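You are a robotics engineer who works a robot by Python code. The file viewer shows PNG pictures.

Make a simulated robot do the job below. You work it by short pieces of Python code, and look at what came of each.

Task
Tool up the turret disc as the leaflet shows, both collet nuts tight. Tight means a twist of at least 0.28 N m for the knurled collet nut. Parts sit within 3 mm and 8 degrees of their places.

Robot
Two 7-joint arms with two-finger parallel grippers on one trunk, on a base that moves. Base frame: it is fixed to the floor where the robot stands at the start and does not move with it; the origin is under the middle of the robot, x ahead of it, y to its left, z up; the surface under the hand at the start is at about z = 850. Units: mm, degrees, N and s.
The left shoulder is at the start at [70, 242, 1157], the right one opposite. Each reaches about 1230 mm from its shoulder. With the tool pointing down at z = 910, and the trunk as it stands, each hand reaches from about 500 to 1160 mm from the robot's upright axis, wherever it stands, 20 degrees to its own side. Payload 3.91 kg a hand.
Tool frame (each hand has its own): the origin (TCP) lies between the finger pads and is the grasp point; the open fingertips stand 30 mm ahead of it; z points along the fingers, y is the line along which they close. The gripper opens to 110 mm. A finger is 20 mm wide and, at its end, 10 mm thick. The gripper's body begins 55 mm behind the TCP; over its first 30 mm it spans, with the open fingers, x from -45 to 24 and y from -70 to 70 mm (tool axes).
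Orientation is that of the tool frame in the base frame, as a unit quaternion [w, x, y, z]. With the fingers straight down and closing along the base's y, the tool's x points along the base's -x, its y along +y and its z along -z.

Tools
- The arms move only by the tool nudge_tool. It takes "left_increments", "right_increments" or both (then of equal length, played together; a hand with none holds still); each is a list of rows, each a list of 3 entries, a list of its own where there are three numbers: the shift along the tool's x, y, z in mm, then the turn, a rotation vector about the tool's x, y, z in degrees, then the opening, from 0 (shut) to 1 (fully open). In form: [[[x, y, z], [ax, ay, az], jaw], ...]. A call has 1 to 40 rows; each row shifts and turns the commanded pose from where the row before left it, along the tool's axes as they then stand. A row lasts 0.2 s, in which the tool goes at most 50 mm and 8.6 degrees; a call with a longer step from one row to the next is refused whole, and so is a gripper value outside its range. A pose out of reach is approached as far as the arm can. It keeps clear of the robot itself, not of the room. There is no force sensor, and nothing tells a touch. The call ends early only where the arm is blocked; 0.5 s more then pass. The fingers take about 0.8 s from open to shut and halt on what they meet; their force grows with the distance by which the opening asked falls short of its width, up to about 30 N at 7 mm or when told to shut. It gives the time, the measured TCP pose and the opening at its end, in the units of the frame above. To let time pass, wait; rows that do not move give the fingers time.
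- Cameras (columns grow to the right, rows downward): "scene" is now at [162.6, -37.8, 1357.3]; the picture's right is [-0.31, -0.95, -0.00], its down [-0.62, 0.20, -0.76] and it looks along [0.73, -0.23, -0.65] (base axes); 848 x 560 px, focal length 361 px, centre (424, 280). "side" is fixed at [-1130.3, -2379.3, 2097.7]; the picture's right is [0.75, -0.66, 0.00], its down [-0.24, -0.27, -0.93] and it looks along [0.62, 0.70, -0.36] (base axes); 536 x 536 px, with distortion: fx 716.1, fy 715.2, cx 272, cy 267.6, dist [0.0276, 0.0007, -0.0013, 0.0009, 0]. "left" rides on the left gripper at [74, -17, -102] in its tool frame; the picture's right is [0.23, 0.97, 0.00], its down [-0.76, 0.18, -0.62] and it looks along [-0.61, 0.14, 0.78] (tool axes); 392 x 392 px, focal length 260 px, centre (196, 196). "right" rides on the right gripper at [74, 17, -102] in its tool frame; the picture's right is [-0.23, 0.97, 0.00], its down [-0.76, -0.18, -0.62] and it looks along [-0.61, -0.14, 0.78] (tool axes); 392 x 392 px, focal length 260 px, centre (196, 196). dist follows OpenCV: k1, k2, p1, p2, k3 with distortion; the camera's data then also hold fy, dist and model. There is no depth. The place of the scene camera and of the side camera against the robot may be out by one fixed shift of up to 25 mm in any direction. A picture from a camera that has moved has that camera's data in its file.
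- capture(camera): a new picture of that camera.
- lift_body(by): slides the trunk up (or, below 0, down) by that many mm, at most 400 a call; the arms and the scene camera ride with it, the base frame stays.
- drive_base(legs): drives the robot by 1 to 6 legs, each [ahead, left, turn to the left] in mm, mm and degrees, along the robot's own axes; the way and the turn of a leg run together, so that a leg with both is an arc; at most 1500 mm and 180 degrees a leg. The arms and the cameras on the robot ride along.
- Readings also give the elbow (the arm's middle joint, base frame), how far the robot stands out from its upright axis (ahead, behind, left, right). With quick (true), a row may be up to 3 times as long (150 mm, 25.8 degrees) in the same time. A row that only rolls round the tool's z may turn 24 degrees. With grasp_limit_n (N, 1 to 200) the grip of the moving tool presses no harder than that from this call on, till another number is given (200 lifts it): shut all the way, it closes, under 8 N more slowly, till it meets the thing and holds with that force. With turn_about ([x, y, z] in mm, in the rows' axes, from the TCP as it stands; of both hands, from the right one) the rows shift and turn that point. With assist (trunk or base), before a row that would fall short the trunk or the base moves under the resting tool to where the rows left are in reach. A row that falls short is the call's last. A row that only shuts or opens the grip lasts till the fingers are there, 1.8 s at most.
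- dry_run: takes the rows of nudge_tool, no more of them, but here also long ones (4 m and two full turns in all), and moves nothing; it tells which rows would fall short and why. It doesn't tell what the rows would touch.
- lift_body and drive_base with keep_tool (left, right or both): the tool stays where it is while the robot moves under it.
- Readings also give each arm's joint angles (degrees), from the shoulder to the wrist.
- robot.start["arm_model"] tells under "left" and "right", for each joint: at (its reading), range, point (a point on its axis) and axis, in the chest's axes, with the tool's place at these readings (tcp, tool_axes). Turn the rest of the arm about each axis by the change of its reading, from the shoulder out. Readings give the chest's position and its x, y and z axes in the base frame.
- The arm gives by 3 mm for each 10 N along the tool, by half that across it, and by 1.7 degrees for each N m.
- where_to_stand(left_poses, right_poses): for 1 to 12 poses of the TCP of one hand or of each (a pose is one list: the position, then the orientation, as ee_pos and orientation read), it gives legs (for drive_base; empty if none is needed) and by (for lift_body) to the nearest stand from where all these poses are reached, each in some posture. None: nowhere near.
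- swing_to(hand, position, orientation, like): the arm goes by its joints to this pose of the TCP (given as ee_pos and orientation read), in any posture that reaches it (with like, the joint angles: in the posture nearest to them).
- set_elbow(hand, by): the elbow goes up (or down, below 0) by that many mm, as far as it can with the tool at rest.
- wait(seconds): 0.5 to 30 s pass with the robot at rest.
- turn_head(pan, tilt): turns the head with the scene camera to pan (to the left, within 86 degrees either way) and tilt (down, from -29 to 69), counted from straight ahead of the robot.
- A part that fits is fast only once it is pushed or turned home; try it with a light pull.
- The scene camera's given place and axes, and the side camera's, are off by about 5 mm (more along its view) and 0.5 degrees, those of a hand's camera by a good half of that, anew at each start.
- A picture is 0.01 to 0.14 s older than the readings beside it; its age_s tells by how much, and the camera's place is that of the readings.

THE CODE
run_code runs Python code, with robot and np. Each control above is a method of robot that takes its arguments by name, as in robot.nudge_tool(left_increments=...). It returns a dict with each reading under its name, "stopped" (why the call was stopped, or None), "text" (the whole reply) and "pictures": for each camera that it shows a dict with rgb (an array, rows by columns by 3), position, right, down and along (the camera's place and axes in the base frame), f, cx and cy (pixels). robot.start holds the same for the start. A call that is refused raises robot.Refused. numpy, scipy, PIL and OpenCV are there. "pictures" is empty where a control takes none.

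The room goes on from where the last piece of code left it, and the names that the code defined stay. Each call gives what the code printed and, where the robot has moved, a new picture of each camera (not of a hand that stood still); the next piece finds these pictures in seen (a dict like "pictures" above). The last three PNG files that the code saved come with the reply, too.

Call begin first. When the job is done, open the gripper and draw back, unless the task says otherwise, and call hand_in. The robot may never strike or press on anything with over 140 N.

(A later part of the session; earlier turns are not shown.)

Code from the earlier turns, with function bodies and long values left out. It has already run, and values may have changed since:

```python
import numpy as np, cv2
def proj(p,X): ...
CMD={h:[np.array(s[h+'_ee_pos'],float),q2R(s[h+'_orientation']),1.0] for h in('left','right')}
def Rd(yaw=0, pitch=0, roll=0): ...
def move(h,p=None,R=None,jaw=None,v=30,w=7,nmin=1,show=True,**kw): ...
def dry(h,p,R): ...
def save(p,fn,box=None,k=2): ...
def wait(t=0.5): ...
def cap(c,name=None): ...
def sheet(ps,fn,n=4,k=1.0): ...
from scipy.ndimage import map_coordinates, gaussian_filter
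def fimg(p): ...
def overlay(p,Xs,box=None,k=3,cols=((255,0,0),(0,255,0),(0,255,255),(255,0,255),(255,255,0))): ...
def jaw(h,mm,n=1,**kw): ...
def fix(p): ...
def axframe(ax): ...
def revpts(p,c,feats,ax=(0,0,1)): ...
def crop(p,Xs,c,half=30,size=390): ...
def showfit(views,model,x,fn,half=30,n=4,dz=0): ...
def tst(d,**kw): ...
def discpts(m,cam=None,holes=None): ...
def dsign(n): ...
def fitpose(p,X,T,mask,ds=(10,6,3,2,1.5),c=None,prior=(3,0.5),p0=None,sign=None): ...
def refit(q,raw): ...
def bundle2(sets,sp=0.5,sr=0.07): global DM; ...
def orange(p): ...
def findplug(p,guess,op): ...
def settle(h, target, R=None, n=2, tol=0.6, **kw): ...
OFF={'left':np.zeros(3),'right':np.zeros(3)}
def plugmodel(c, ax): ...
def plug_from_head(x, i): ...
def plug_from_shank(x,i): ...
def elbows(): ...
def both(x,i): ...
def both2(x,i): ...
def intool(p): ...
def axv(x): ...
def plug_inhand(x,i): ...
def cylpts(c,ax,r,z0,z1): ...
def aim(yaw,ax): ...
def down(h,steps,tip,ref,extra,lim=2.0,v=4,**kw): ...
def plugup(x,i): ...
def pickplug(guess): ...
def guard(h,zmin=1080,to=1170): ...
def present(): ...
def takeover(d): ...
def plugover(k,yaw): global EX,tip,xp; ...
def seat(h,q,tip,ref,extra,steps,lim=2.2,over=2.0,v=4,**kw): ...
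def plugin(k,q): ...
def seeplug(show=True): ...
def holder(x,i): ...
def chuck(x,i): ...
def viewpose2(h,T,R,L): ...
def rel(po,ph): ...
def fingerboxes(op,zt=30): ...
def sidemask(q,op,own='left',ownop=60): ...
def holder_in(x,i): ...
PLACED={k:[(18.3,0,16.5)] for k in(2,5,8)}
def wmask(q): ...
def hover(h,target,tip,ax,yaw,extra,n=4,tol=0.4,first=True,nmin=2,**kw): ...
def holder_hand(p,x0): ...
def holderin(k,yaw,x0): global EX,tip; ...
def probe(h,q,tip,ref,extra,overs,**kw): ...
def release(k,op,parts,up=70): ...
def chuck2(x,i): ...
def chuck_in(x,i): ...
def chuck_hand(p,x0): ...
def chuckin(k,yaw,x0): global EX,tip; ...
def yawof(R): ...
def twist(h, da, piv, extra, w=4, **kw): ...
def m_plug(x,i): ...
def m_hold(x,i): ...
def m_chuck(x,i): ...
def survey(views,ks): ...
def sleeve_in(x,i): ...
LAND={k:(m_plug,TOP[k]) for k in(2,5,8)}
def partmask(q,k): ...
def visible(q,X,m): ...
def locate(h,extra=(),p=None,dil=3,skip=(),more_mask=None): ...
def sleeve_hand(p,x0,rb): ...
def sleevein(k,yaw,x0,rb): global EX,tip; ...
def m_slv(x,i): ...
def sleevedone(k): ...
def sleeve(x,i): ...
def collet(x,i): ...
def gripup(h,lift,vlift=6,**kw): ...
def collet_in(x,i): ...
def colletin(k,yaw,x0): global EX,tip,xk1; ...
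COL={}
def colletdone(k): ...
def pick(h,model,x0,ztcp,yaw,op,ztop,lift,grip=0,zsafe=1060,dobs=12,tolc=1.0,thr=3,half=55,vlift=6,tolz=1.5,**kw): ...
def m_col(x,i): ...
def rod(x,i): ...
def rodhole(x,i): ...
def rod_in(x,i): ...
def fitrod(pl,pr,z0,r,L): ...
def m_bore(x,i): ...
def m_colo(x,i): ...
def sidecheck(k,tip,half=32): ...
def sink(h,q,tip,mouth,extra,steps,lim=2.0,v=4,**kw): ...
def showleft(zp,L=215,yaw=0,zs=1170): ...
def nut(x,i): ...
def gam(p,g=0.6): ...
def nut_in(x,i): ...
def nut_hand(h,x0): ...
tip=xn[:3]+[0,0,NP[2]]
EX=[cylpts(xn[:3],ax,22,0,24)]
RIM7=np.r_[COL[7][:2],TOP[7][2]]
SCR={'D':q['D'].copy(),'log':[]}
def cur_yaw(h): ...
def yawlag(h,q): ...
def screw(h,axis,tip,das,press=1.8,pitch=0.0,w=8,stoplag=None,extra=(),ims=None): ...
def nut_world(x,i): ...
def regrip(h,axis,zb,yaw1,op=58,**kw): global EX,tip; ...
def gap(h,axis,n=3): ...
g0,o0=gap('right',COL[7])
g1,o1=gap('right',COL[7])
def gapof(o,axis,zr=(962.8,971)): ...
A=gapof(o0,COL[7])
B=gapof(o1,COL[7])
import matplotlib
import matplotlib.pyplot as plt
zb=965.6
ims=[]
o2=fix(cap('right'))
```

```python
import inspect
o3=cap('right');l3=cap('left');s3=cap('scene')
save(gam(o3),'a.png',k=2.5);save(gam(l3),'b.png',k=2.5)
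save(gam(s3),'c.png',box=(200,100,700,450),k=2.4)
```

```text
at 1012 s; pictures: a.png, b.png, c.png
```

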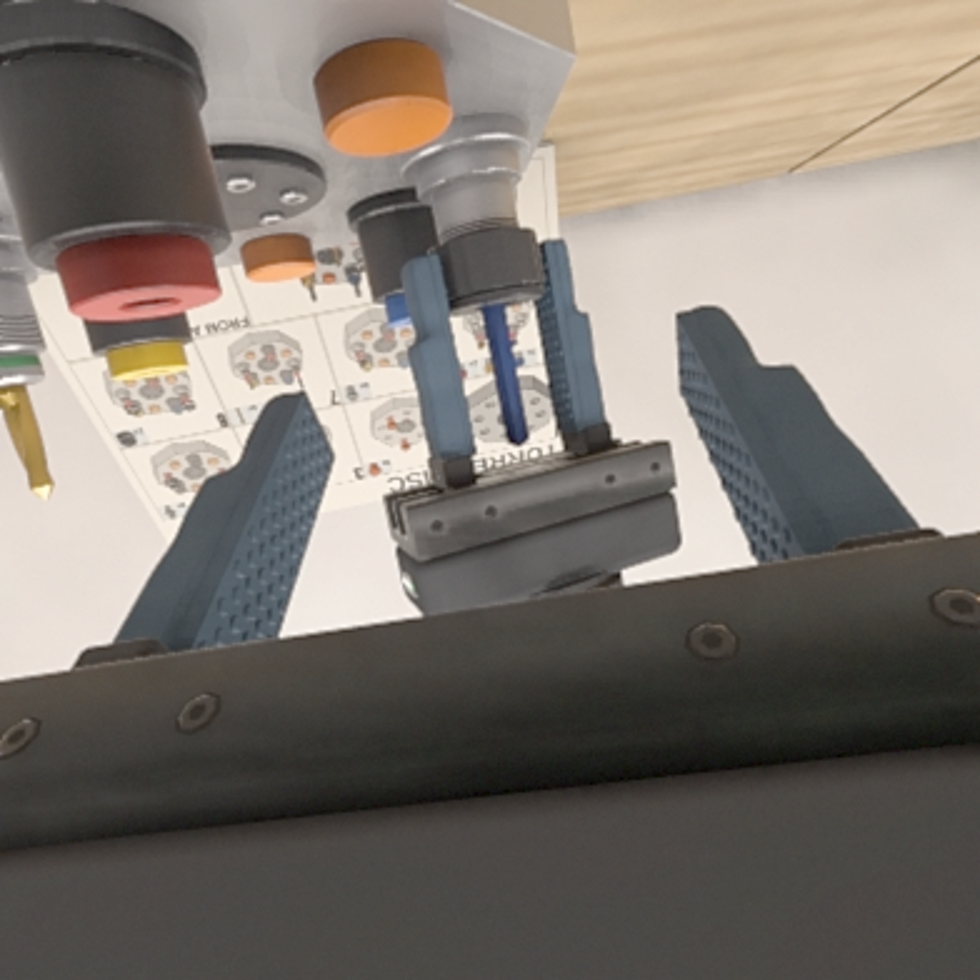

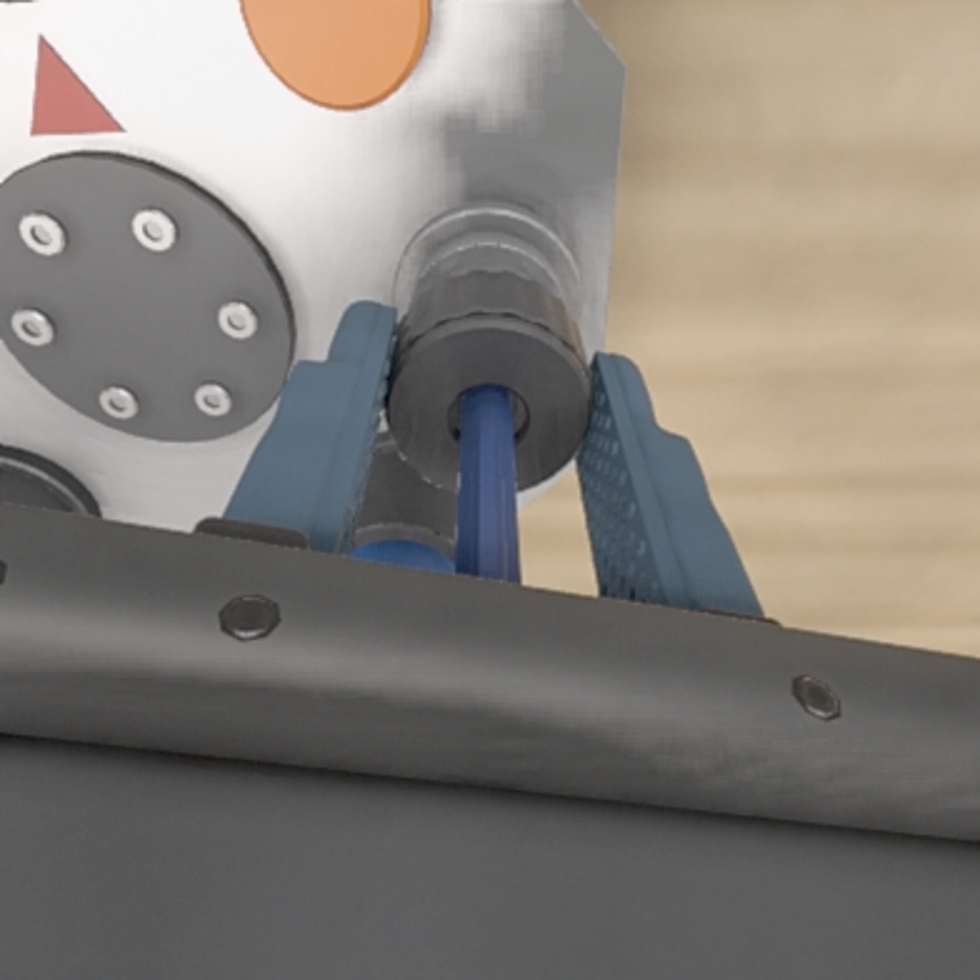

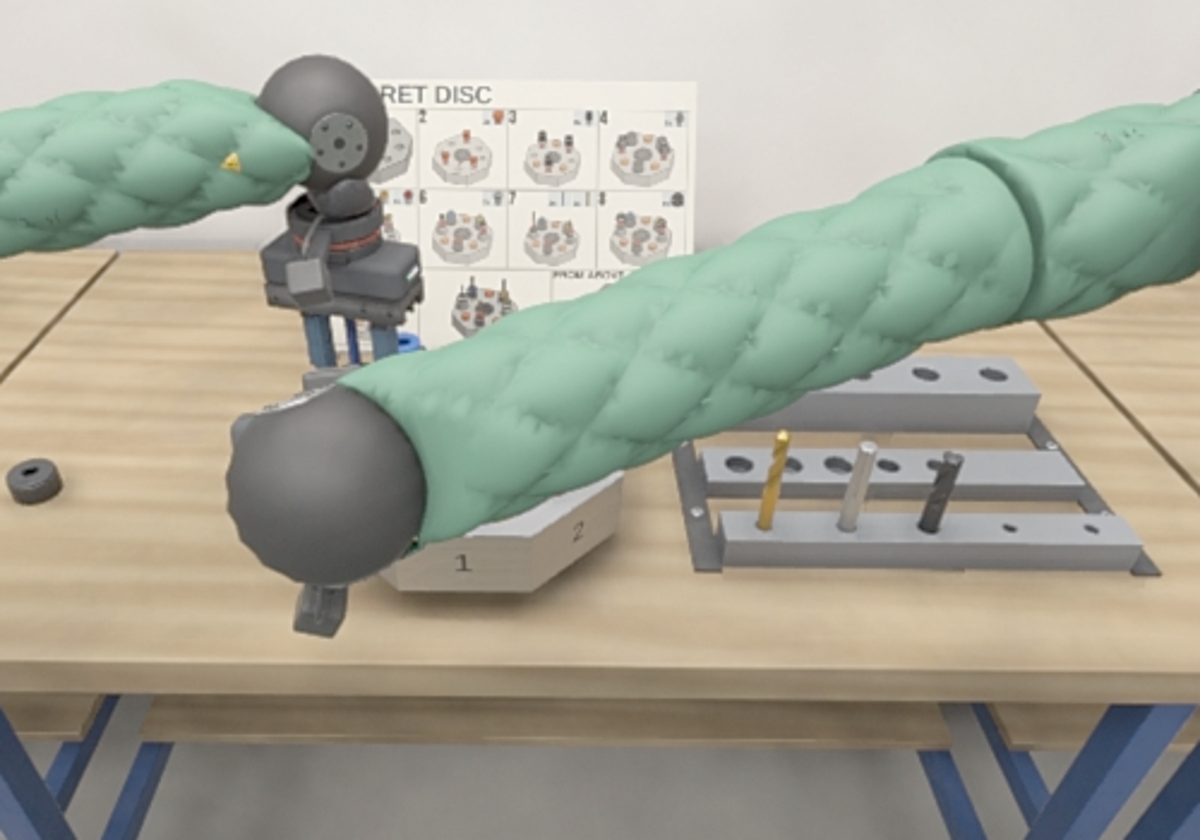

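```python
zb=964.5
q=regrip('left',RIM7,zb,255)
obs=[cap('right')];lims=[]
for da in [-30]*9:
    q=screw('left',RIM7,tip,[da],press=1.2,pitch=1.5,extra=EX,ims=lims)
    obs.append(cap('right'))
    if SCR['log'][-1][2]>0.8: break
def oc(o,k=6): return overlay(gam(o),[],(160,35,240,185),k)
sheet([oc(o,3.6) for o in obs],'a.png',n=5)
sheet(lims,'b.png',n=5)
sheet([oc(o3),oc(obs[-1])],'c.png',n=2)
```

```text
regrip e [ 0.31 -0.72 -0.59] tip [ 0.75 -0.26 33.89] open 41.2 D [-1.58  3.23 -1.25] lag [ 0.   -0.02 -0.27]
 yaw  225 depth 8.00 lag [-0.14 -0.09 -0.12] give [0.21 0.01 0.98] 41.2 (64, 0.41) J7 109.2
 yaw  195 depth 8.24 lag [-0.03  0.02  0.13] give [ 0.   -0.37  1.09] 41.2 (71, 0.31) J7 79.5
 yaw  165 depth 8.55 lag [-0.34  0.07  0.1 ] give [-0.09  0.52  1.02] 41.2 (103, 0.27) J7 49.1
 yaw  135 depth 8.52 lag [-0.19 -0.06  0.05] give [-0.4   0.41  1.35] 41.2 (77, 0.44) J7 19.1
 yaw  105 depth 8.33 lag [-0.02  0.12 -0.08] give [-0.15  0.2   1.51] 41.2 (55, 0.46) J7 -10.9
 yaw   75 depth 8.33 lag [0.09 0.16 0.04] give [0.09 0.25 1.31] 41.2 (32, 0.26) J7 -40.8
 yaw   45 depth 8.30 lag [ 0.17  0.06 -0.15] give [-0.38  0.25  1.35] 41.2 (51, 0.43) J7 -71.0
 yaw   15 depth 9.01 lag [0.12 0.05 0.05] give [-0.34  0.29  0.62] 41.2 (55, 0.3) J7 -100.7
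 yaw  -15 depth 9.07 lag [ 0.21 -0.05 -0.19] give [0.05 0.15 1.26] 41.2 (89, 0.26) J7 -130.8
at 1029 s; pictures: scene, side, a.png, b.png, c.png
```

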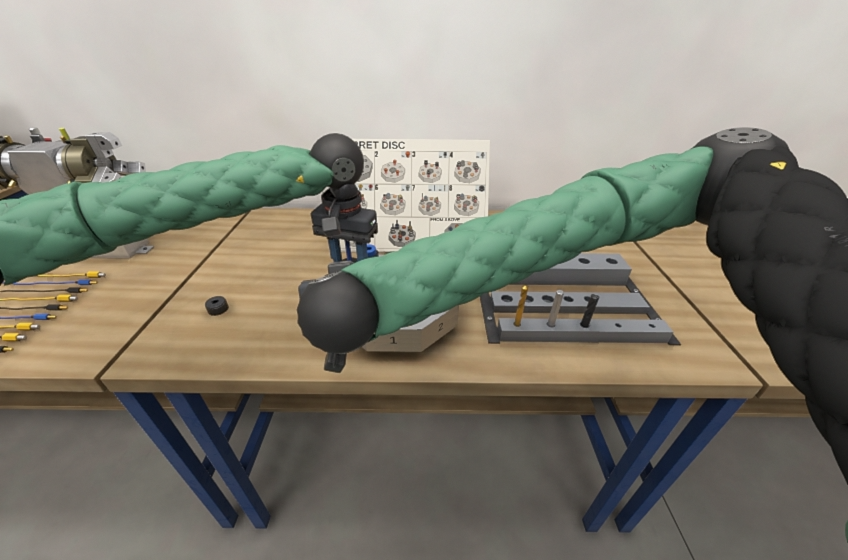

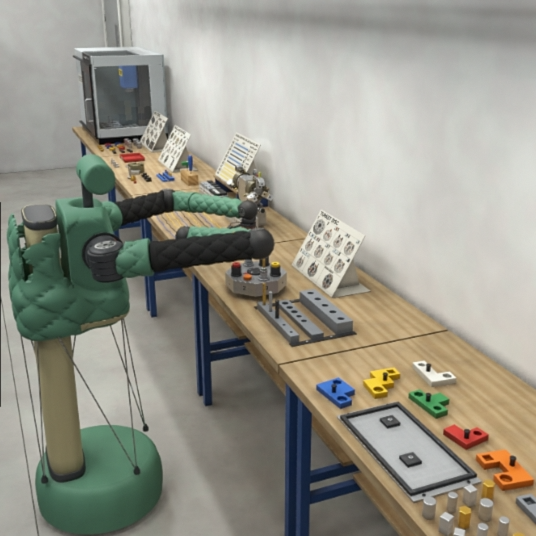

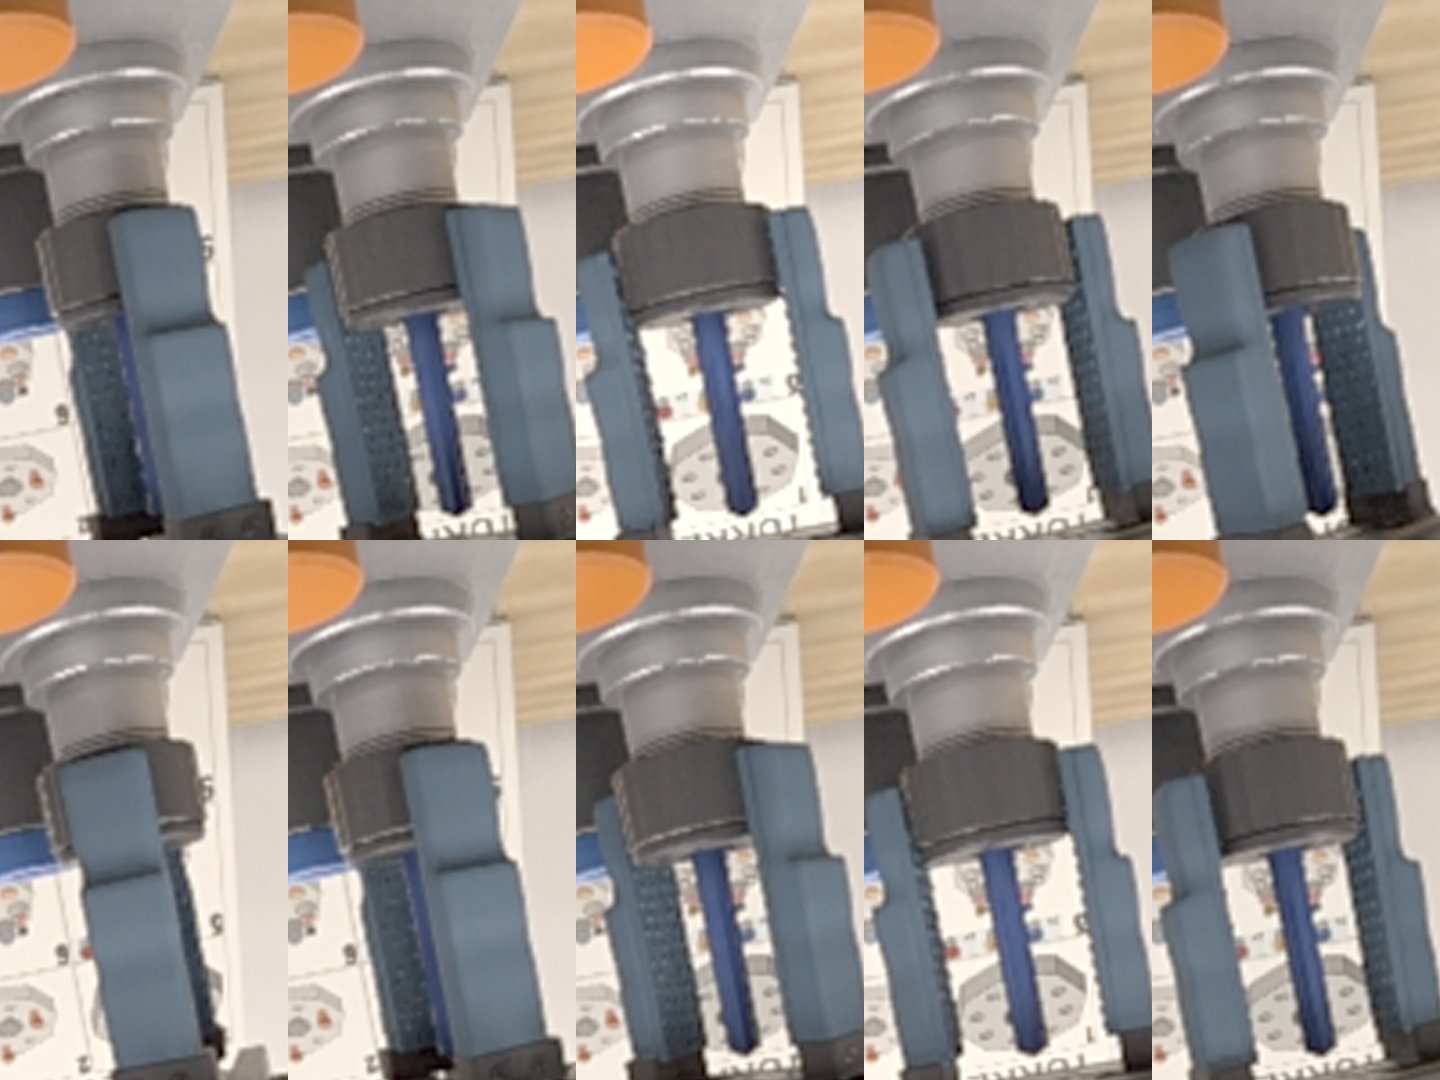

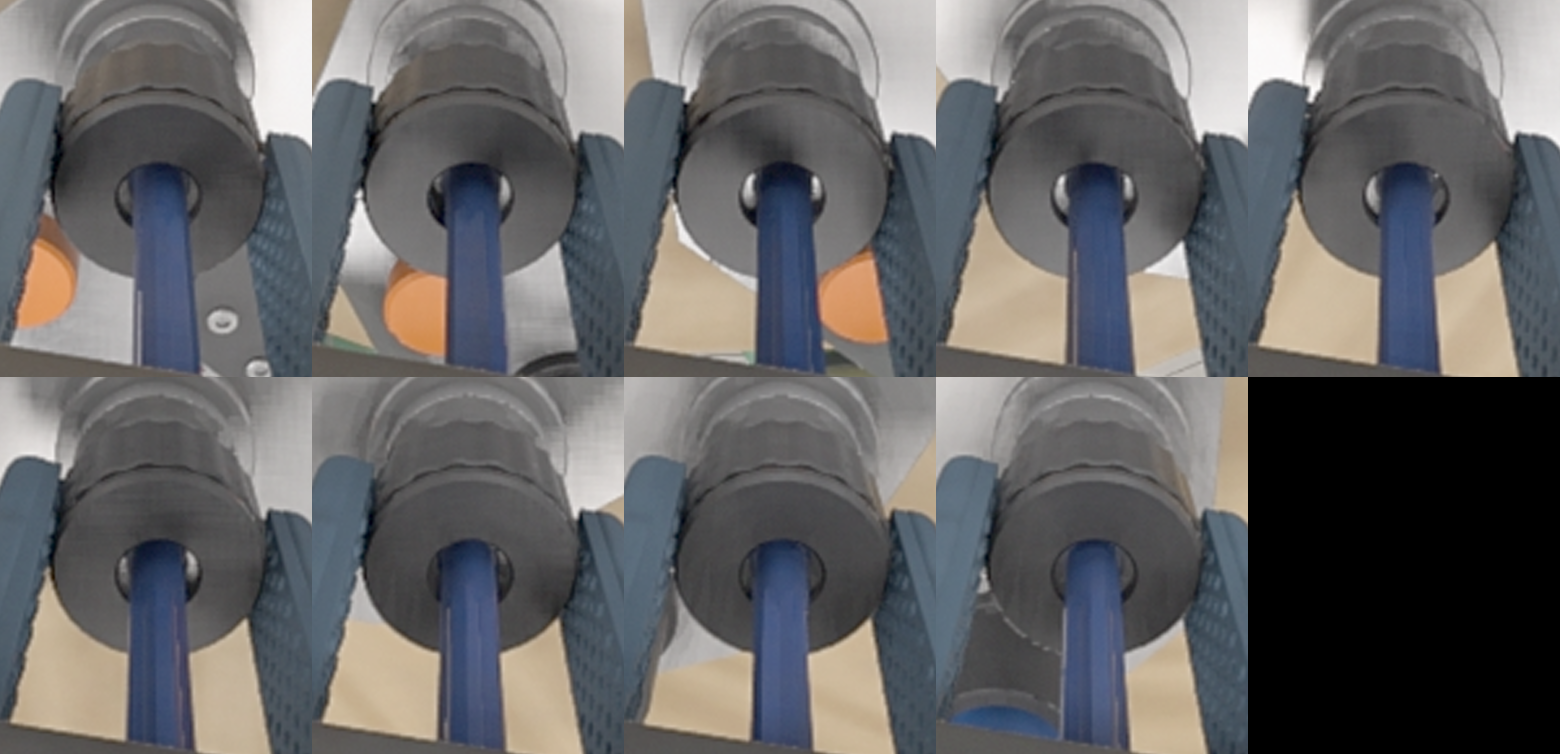

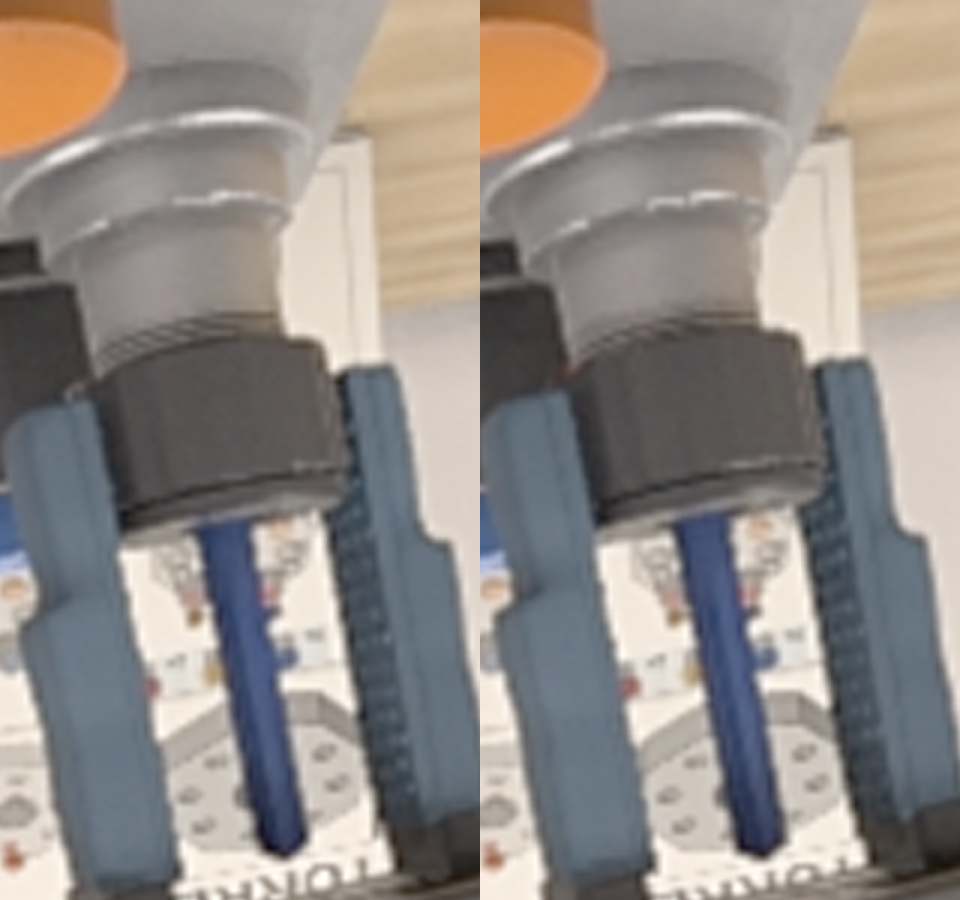

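```python
def stroke(h,axis,zb,y0=255,n=9,da=-30,stop=0.8,oh=None,press=1.2):
    q=regrip(h,axis,zb,y0)
    obs=[cap(oh)] if oh else [];lims=[]
    for i in range(n):
        q=screw(h,axis,tip,[da],press=press,pitch=1.5,extra=EX,ims=lims)
        if oh: obs.append(cap(oh))
        if SCR['log'][-1][2]>stop: print('stiff');break
    return q,obs,lims
o4=obs[-1]
q,obs,lims=stroke('left',RIM7,963.3,oh='right')
sheet(lims,'b.png',n=5)
sheet([oc(o4),oc(obs[-1])],'c.png',n=2)
```

```text
regrip e [ 0.47 -0.03 -0.11] tip [-0.91 -0.38 33.43] open 41.1 D [-1.25  3.19 -1.34] lag [-0.09  0.09 -0.01]
 yaw  225 depth 9.42 lag [-0.25 -0.04 -0.25] give [0.57 0.11 0.75] 41.1 (64, 0.39) J7 108.5
 yaw  195 depth 9.77 lag [-0.23  0.1  -0.13] give [0.51 0.22 0.98] 41.1 (68, 0.3) J7 78.6
 yaw  165 depth 9.81 lag [-0.16  0.07 -0.06] give [0.15 0.26 1.29] 41.1 (102, 0.28) J7 48.7
 yaw  135 depth 9.79 lag [-0.37  0.04 -0.09] give [-0.09  0.17  1.34] 41.1 (79, 0.4) J7 18.8
 yaw  105 depth 9.68 lag [-0.06  0.19  0.19] give [ 0.16 -0.09  1.44] 41.1 (61, 0.43) J7 -10.9
 yaw   75 depth 9.46 lag [-0.16  0.07 -0.09] give [0.16 0.13 1.54] 41.1 (34, 0.28) J7 -41.1
 yaw   45 depth 9.53 lag [-0.11  0.03  0.23] give [-0.16  0.01  1.26] 41.1 (52, 0.34) J7 -70.6
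 yaw   15 depth 10.08 lag [-0.1   0.14  0.37] give [-0.18  0.12  0.78] 41.1 (56, 0.33) J7 -100.5
 yaw  -15 depth 10.25 lag [-0.23  0.01 -0.12] give [-0.55  0.28  1.13] 41.1 (91, 0.25) J7 -130.8
at 1046 s; pictures: scene, side, b.png, c.png
```

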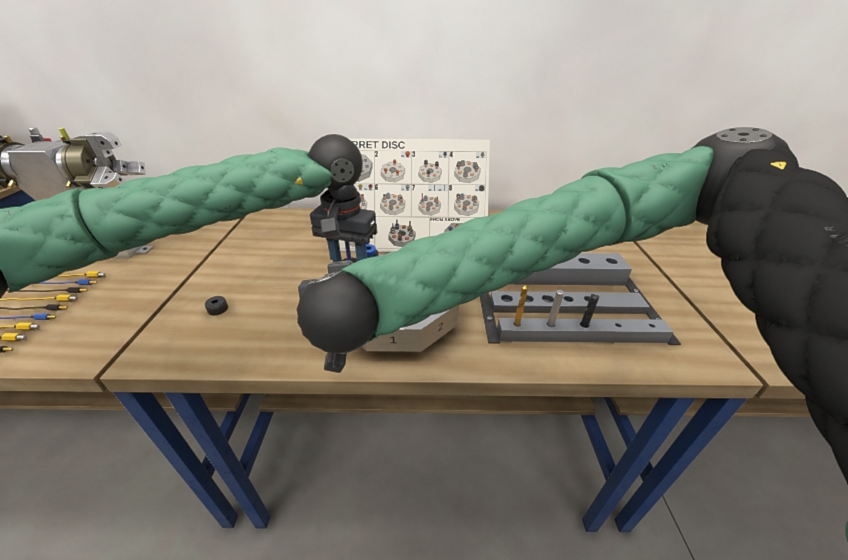

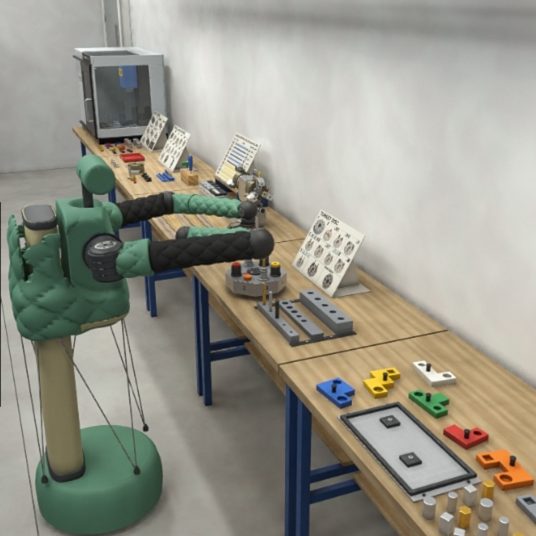

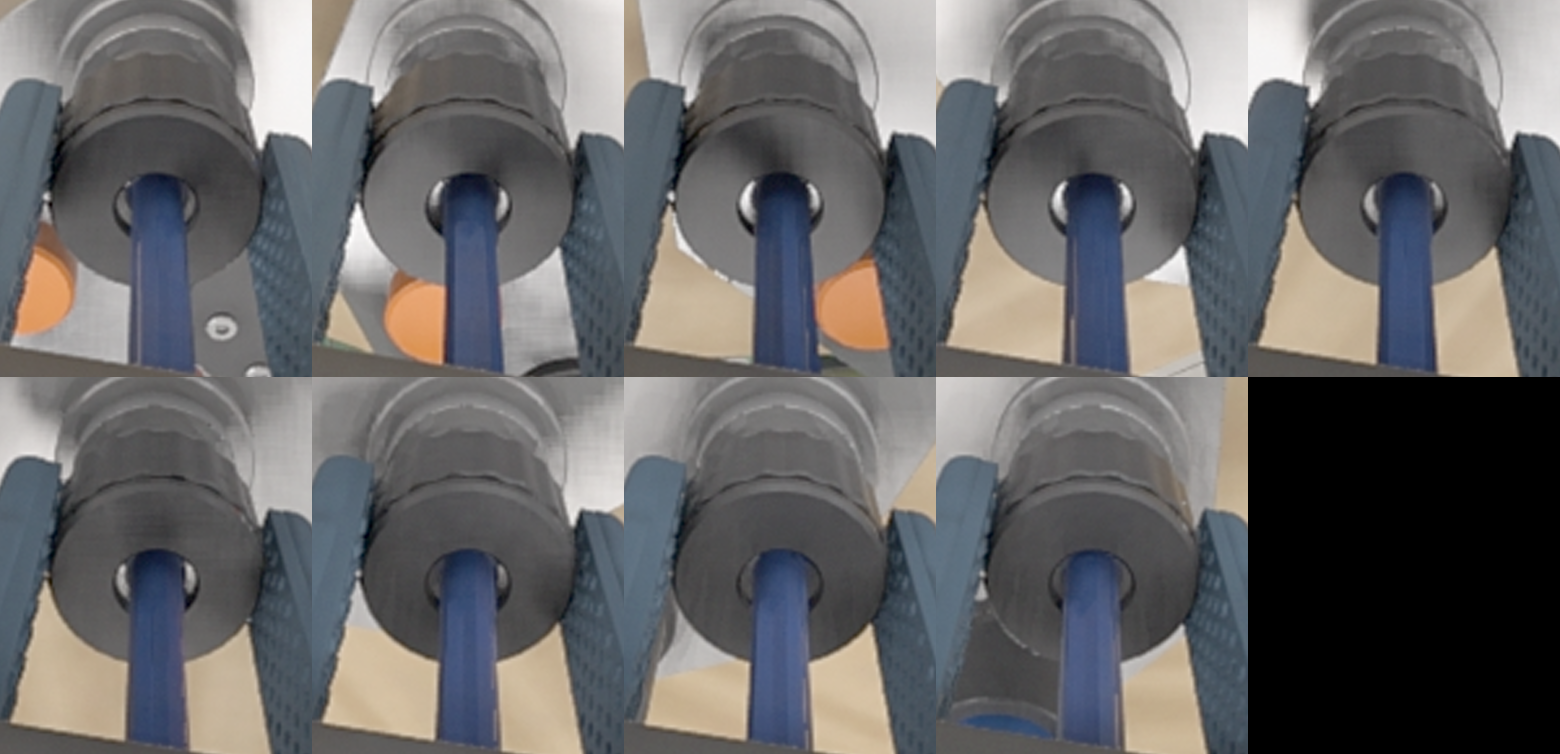

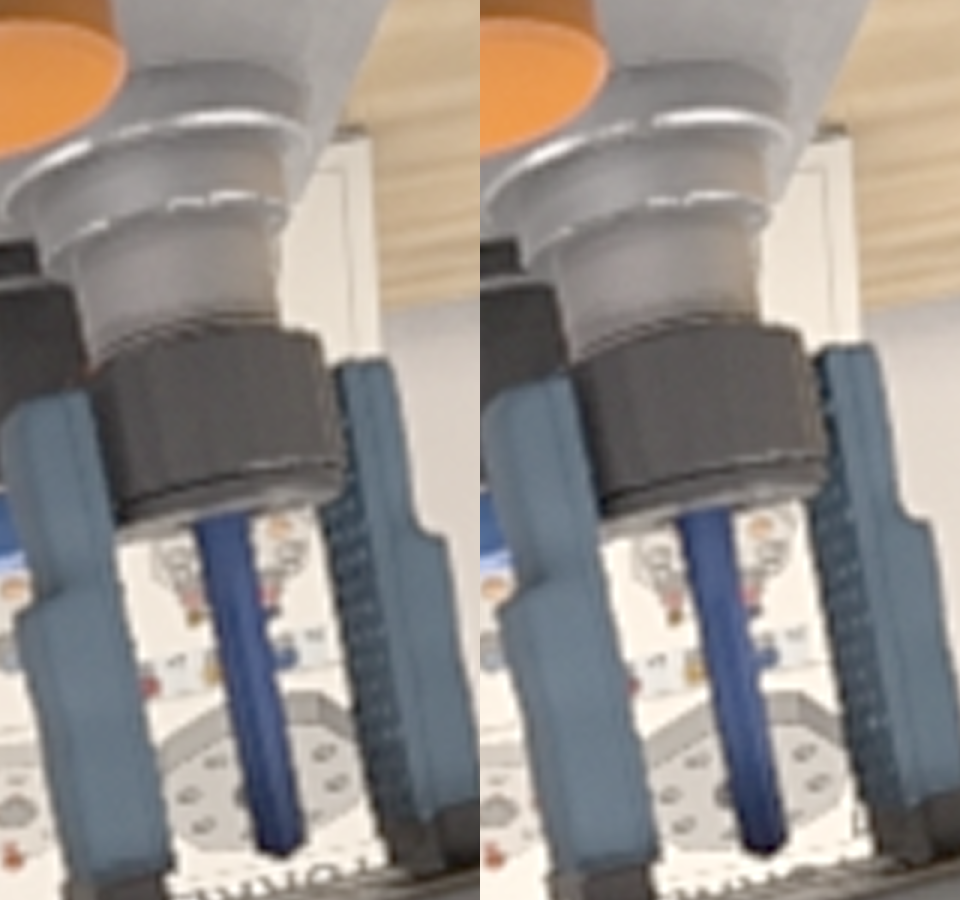

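```python
o5=obs[-1]
q,obs,lims=stroke('left',RIM7,962.7,oh='right')
sheet(lims,'b.png',n=5)
sheet([oc(o5),oc(obs[-1])],'c.png',n=2)
```

```text
regrip e [ 0.71  0.57 -0.32] tip [-0.44  0.05 33.29] open 41.0 D [-0.85  3.65 -1.39] lag [-0.09  0.04  0.12]
 yaw  225 depth 9.62 lag [0.01 0.15 0.15] give [-0.21  0.12  1.16] 41.0 (59, 0.46) J7 109.0
 yaw  195 depth 9.96 lag [ 0.13  0.16 -0.13] give [0.16 0.1  0.97] 41.0 (69, 0.25) J7 78.8
 yaw  165 depth 10.00 lag [-0.02 -0.25  0.3 ] give [-0.11  0.02  1.3 ] 41.0 (102, 0.29) J7 49.3
 yaw  135 depth 10.21 lag [-0.02 -0.26  0.  ] give [-0.14  0.01  1.12] 41.0 (77, 0.49) J7 18.9
 yaw  105 depth 9.85 lag [-0.14 -0.36 -0.02] give [ 0.12 -0.09  1.7 ] 41.0 (58, 0.44) J7 -10.9
 yaw   75 depth 9.98 lag [-0.26 -0.34 -0.12] give [0.27 0.47 1.19] 41.0 (34, 0.3) J7 -41.1
 yaw   45 depth 9.94 lag [-0.21 -0.39  0.15] give [-0.09  0.58  1.37] 41.0 (52, 0.39) J7 -70.7
 yaw   15 depth 10.56 lag [-0.23 -0.17 -0.04] give [-0.09  0.5   0.71] 41.0 (58, 0.33) J7 -100.9
 yaw  -15 depth 10.54 lag [-0.19 -0.22 -0.3 ] give [-0.02  0.53  1.34] 41.0 (89, 0.26) J7 -131.0
at 1063 s; pictures: scene, side, b.png, c.png
```

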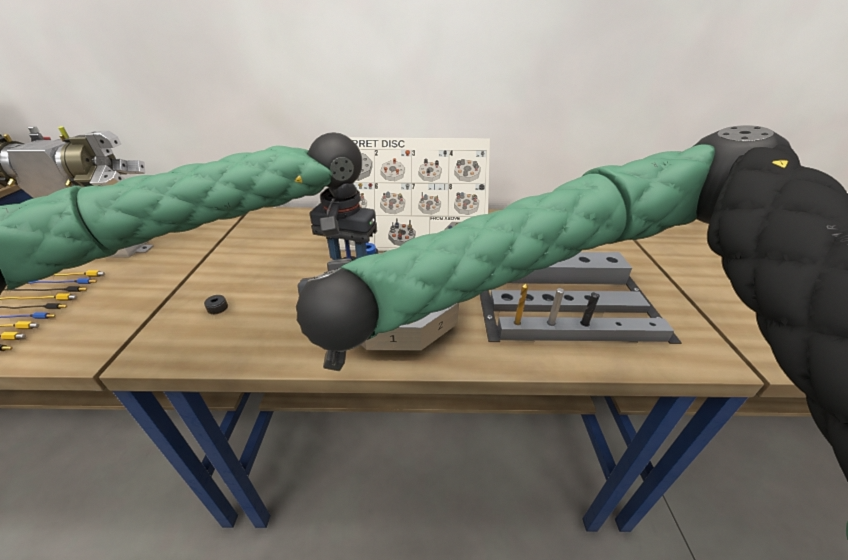

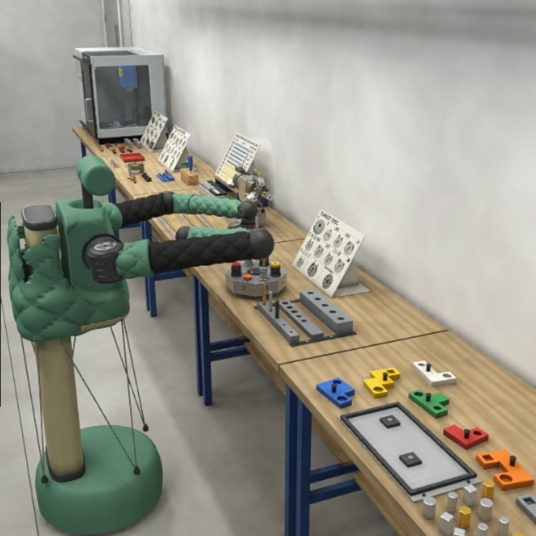

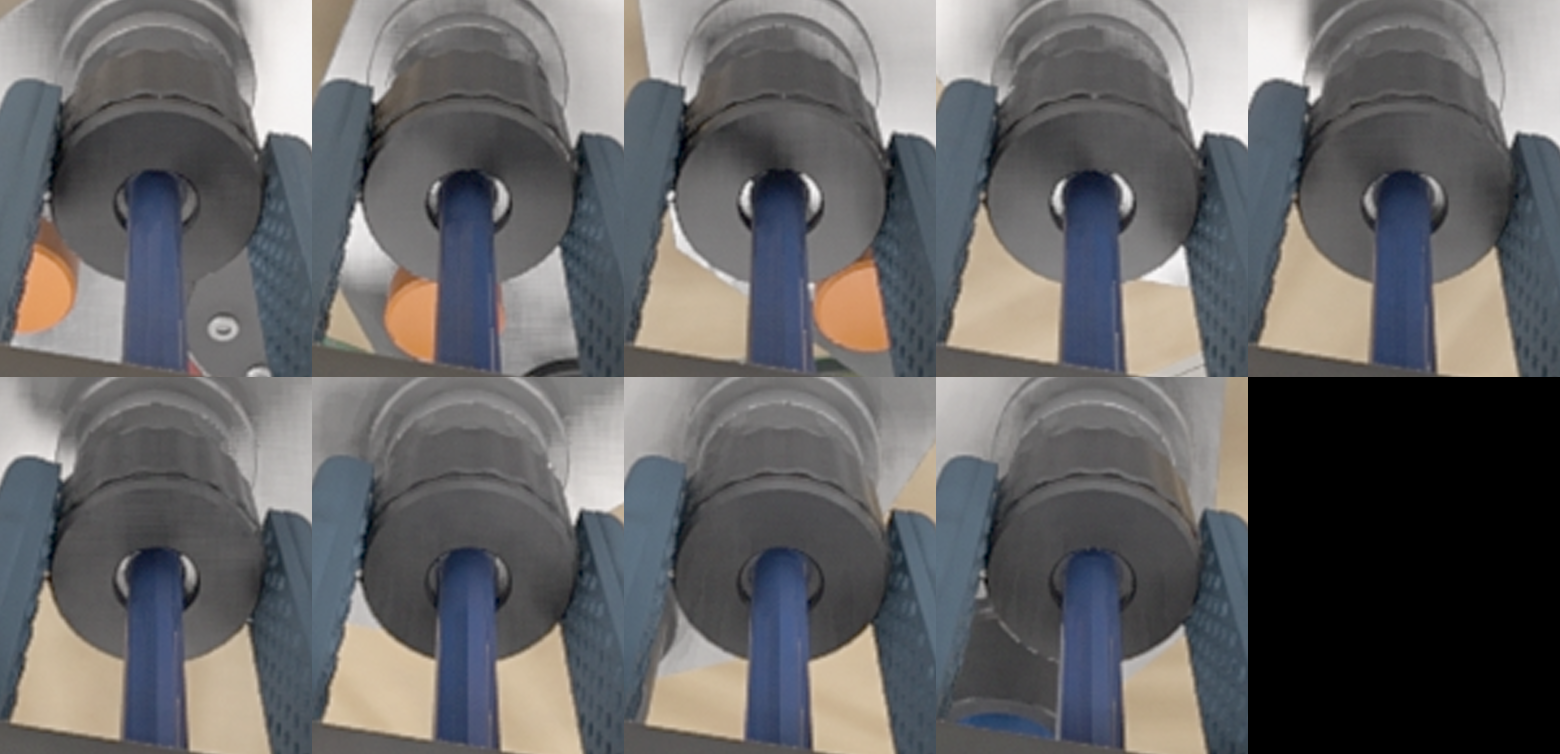

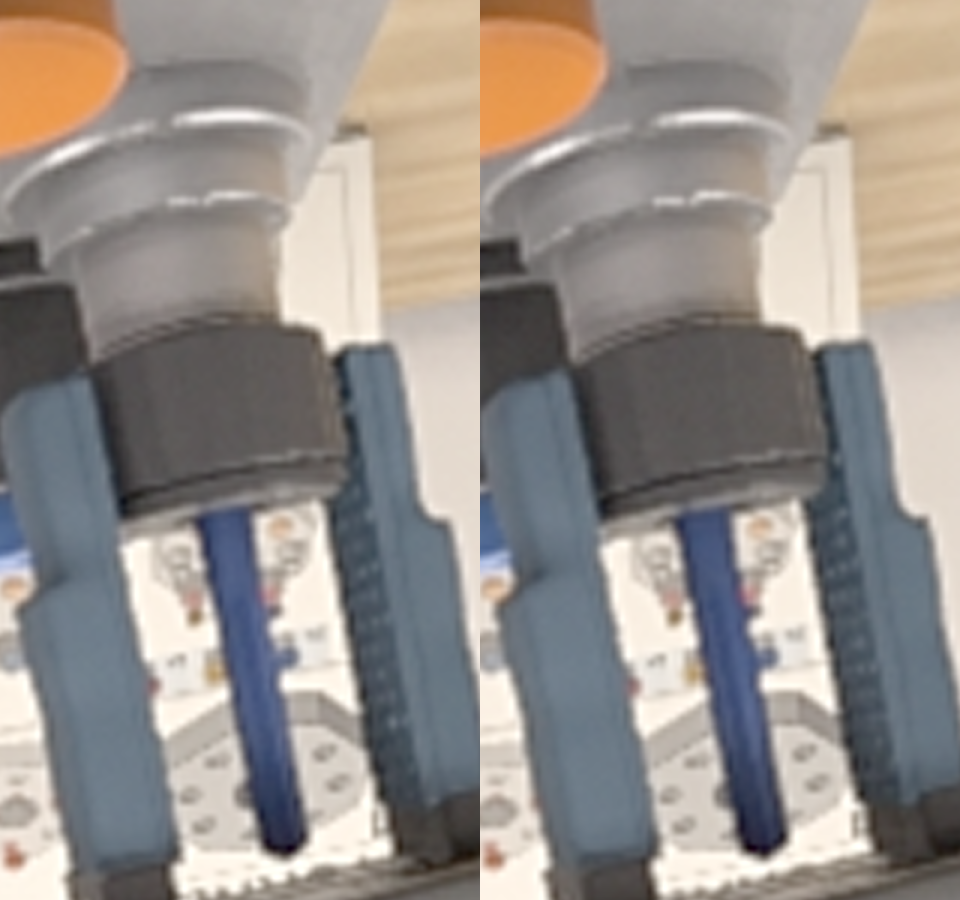

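```python
o6=obs[-1]
def zprof(o,axis,R,zs,a=25):
    im=fimg(o).mean(2);v=o['position']-axis;ph=np.arctan2(v[1],v[0])
    A=ph+np.radians(np.linspace(-a,a,15));X=np.stack([axis[0]+R*np.cos(A)[None]+0*zs[:,None],axis[1]+R*np.sin(A)[None]+0*zs[:,None],zs[:,None]+0*A[None]],-1)
    u=proj(o,X)-0.5;return map_coordinates(im,[u[...,1],u[...,0]],order=1).mean(1)
def zshift(oa,ob,axis,R,z0,z1):
    zs=np.arange(z0,z1,.1);pa=zprof(oa,axis,R,zs);pa=(pa-pa.mean())/pa.std();best=[]
    S=np.arange(-3,3,.05)
    for s in S:
        pb=zprof(ob,axis,R,zs+s);best.append((pa*(pb-pb.mean())/pb.std()).mean())
    return round(S[np.argmax(best)],2),round(max(best),3)
for a,b in [(o2,o3),(o3,o4),(o4,o5),(o5,o6)]:
    b=dict(b);b.update({k:a[k] for k in ('position','right','down','along')})
    print('nut top',zshift(a,b,RIM7,20,980,989),'flange',zshift(a,b,RIM7,24,934,949))
sheet([overlay(gam(o),[],(180,110,220,185),7) for o in obs],'a.png',n=5)
```

```text
nut top (np.float64(-0.0), np.float32(1.0)) flange (np.float64(-0.0), np.float32(1.0))
nut top (np.float64(-1.25), np.float32(0.997)) flange (np.float64(-0.05), np.float32(0.994))
nut top (np.float64(-0.65), np.float32(0.999)) flange (np.float64(-0.1), np.float32(0.99))
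nut top (np.float64(0.05), np.float32(1.0)) flange (np.float64(0.2), np.float32(0.999))
at 1063 s; pictures: a.png
```

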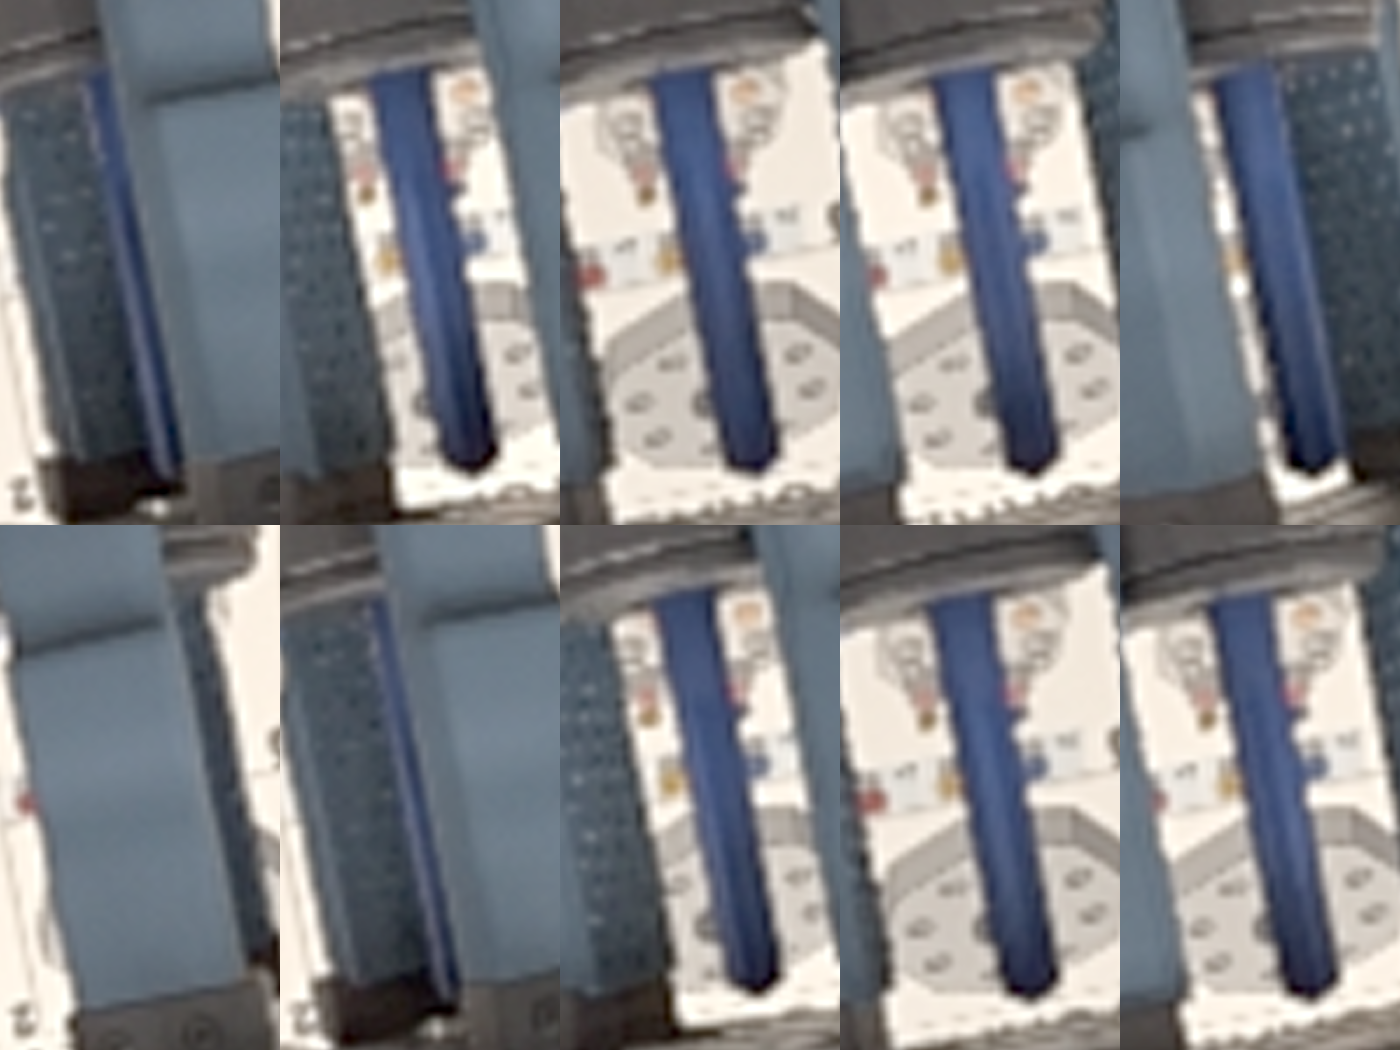

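```python
am=robot.start['arm_model']
move('left',CMD['left'][0]+[0,0,1.5],show=False);jaw('left',60,show=False)
move('left',CMD['left'][0]+[0,0,30],v=8,show=False)
o7=cap('right');print('nut top shift after release',zshift(o6,o7,RIM7,20,980,989))
move('left',CMD['left'][0]+[0,0,110],v=20)
PLACED[7]=[(25,0,9),(20,0,17),(16,0,45),(22,33,58),(5.5,54,116)]
o7=cap('right');save(gam(o7),'a.png',k=2)
move('left',[767.4,512.4,1130],Rd(0),v=40)
print(dry('right',CMD['right'][0]+[-25,0,50],CMD['right'][1]))
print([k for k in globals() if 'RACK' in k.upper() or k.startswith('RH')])
print(LAND.keys())
```

```text
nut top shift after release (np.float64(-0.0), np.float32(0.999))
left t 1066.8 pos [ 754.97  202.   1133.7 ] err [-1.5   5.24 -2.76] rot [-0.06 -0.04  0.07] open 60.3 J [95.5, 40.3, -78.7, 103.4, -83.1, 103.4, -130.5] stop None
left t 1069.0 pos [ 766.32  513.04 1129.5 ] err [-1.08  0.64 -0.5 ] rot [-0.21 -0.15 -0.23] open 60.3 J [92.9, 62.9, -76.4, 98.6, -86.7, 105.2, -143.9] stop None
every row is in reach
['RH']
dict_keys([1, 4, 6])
at 1069 s; pictures: scene, left, side, a.png
```

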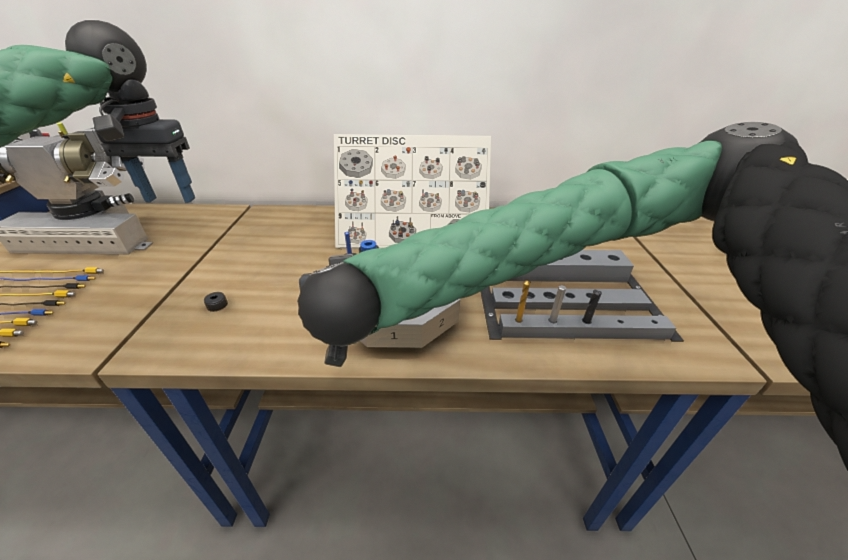

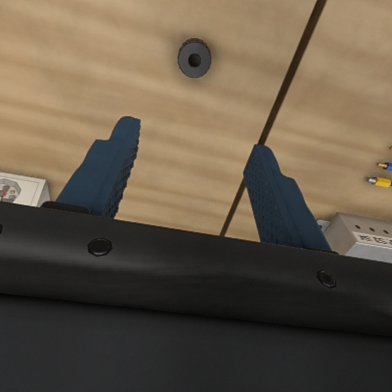

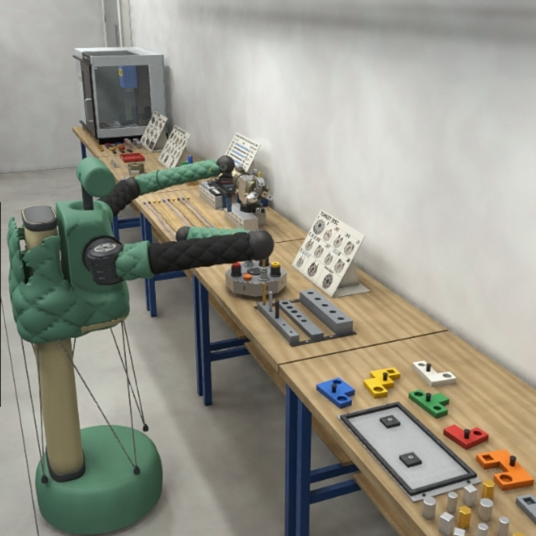

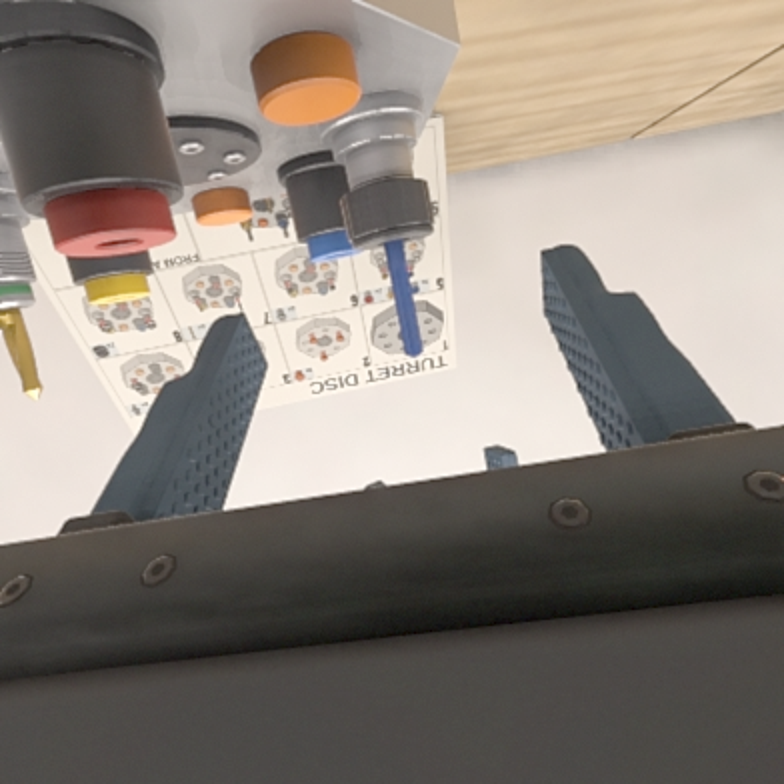

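```python
move('right',CMD['right'][0]+[-25,0,50],v=20,show=False)
move('right',[610,-60,1140],v=30)
R3=Rd(100,62)
print(dry('right',[780,-100,1160],R3))
s=cap('scene');save(gam(s),'a.png',box=(320,200,720,380),k=3.5)
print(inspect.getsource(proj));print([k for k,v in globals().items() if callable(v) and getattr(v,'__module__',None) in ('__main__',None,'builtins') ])
```

```text
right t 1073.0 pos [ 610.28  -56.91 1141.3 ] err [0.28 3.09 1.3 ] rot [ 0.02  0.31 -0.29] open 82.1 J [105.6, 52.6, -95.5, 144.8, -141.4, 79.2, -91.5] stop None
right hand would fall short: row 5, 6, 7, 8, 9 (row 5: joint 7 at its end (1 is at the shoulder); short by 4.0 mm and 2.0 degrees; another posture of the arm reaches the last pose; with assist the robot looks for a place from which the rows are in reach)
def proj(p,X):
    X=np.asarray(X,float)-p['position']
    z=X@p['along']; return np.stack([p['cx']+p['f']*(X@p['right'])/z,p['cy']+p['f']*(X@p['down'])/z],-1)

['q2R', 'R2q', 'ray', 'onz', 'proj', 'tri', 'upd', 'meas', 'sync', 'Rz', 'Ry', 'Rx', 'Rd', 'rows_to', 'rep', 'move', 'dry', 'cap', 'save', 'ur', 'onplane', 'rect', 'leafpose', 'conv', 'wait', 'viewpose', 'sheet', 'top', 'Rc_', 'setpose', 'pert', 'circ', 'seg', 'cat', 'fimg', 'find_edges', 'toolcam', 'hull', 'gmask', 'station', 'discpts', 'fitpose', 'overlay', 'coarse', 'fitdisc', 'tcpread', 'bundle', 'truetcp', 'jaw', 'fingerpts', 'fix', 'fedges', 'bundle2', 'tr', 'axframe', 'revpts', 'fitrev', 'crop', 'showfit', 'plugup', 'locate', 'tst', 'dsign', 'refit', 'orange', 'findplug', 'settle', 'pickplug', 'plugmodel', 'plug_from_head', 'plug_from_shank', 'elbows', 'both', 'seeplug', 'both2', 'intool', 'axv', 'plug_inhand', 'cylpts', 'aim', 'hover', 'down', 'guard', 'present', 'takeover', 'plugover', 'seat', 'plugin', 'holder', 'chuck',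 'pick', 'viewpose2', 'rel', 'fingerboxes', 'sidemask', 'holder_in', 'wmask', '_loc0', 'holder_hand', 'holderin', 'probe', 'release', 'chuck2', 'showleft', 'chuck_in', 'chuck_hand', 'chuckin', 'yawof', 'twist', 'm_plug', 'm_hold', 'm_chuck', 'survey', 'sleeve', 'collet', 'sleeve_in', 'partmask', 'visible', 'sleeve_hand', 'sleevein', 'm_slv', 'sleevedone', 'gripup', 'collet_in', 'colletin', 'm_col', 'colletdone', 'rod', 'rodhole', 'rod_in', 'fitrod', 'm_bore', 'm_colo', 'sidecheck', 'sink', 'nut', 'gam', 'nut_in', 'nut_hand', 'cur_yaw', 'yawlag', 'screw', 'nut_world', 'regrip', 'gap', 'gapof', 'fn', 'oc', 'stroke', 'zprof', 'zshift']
at 1073 s; pictures: scene, right, side, a.png
```

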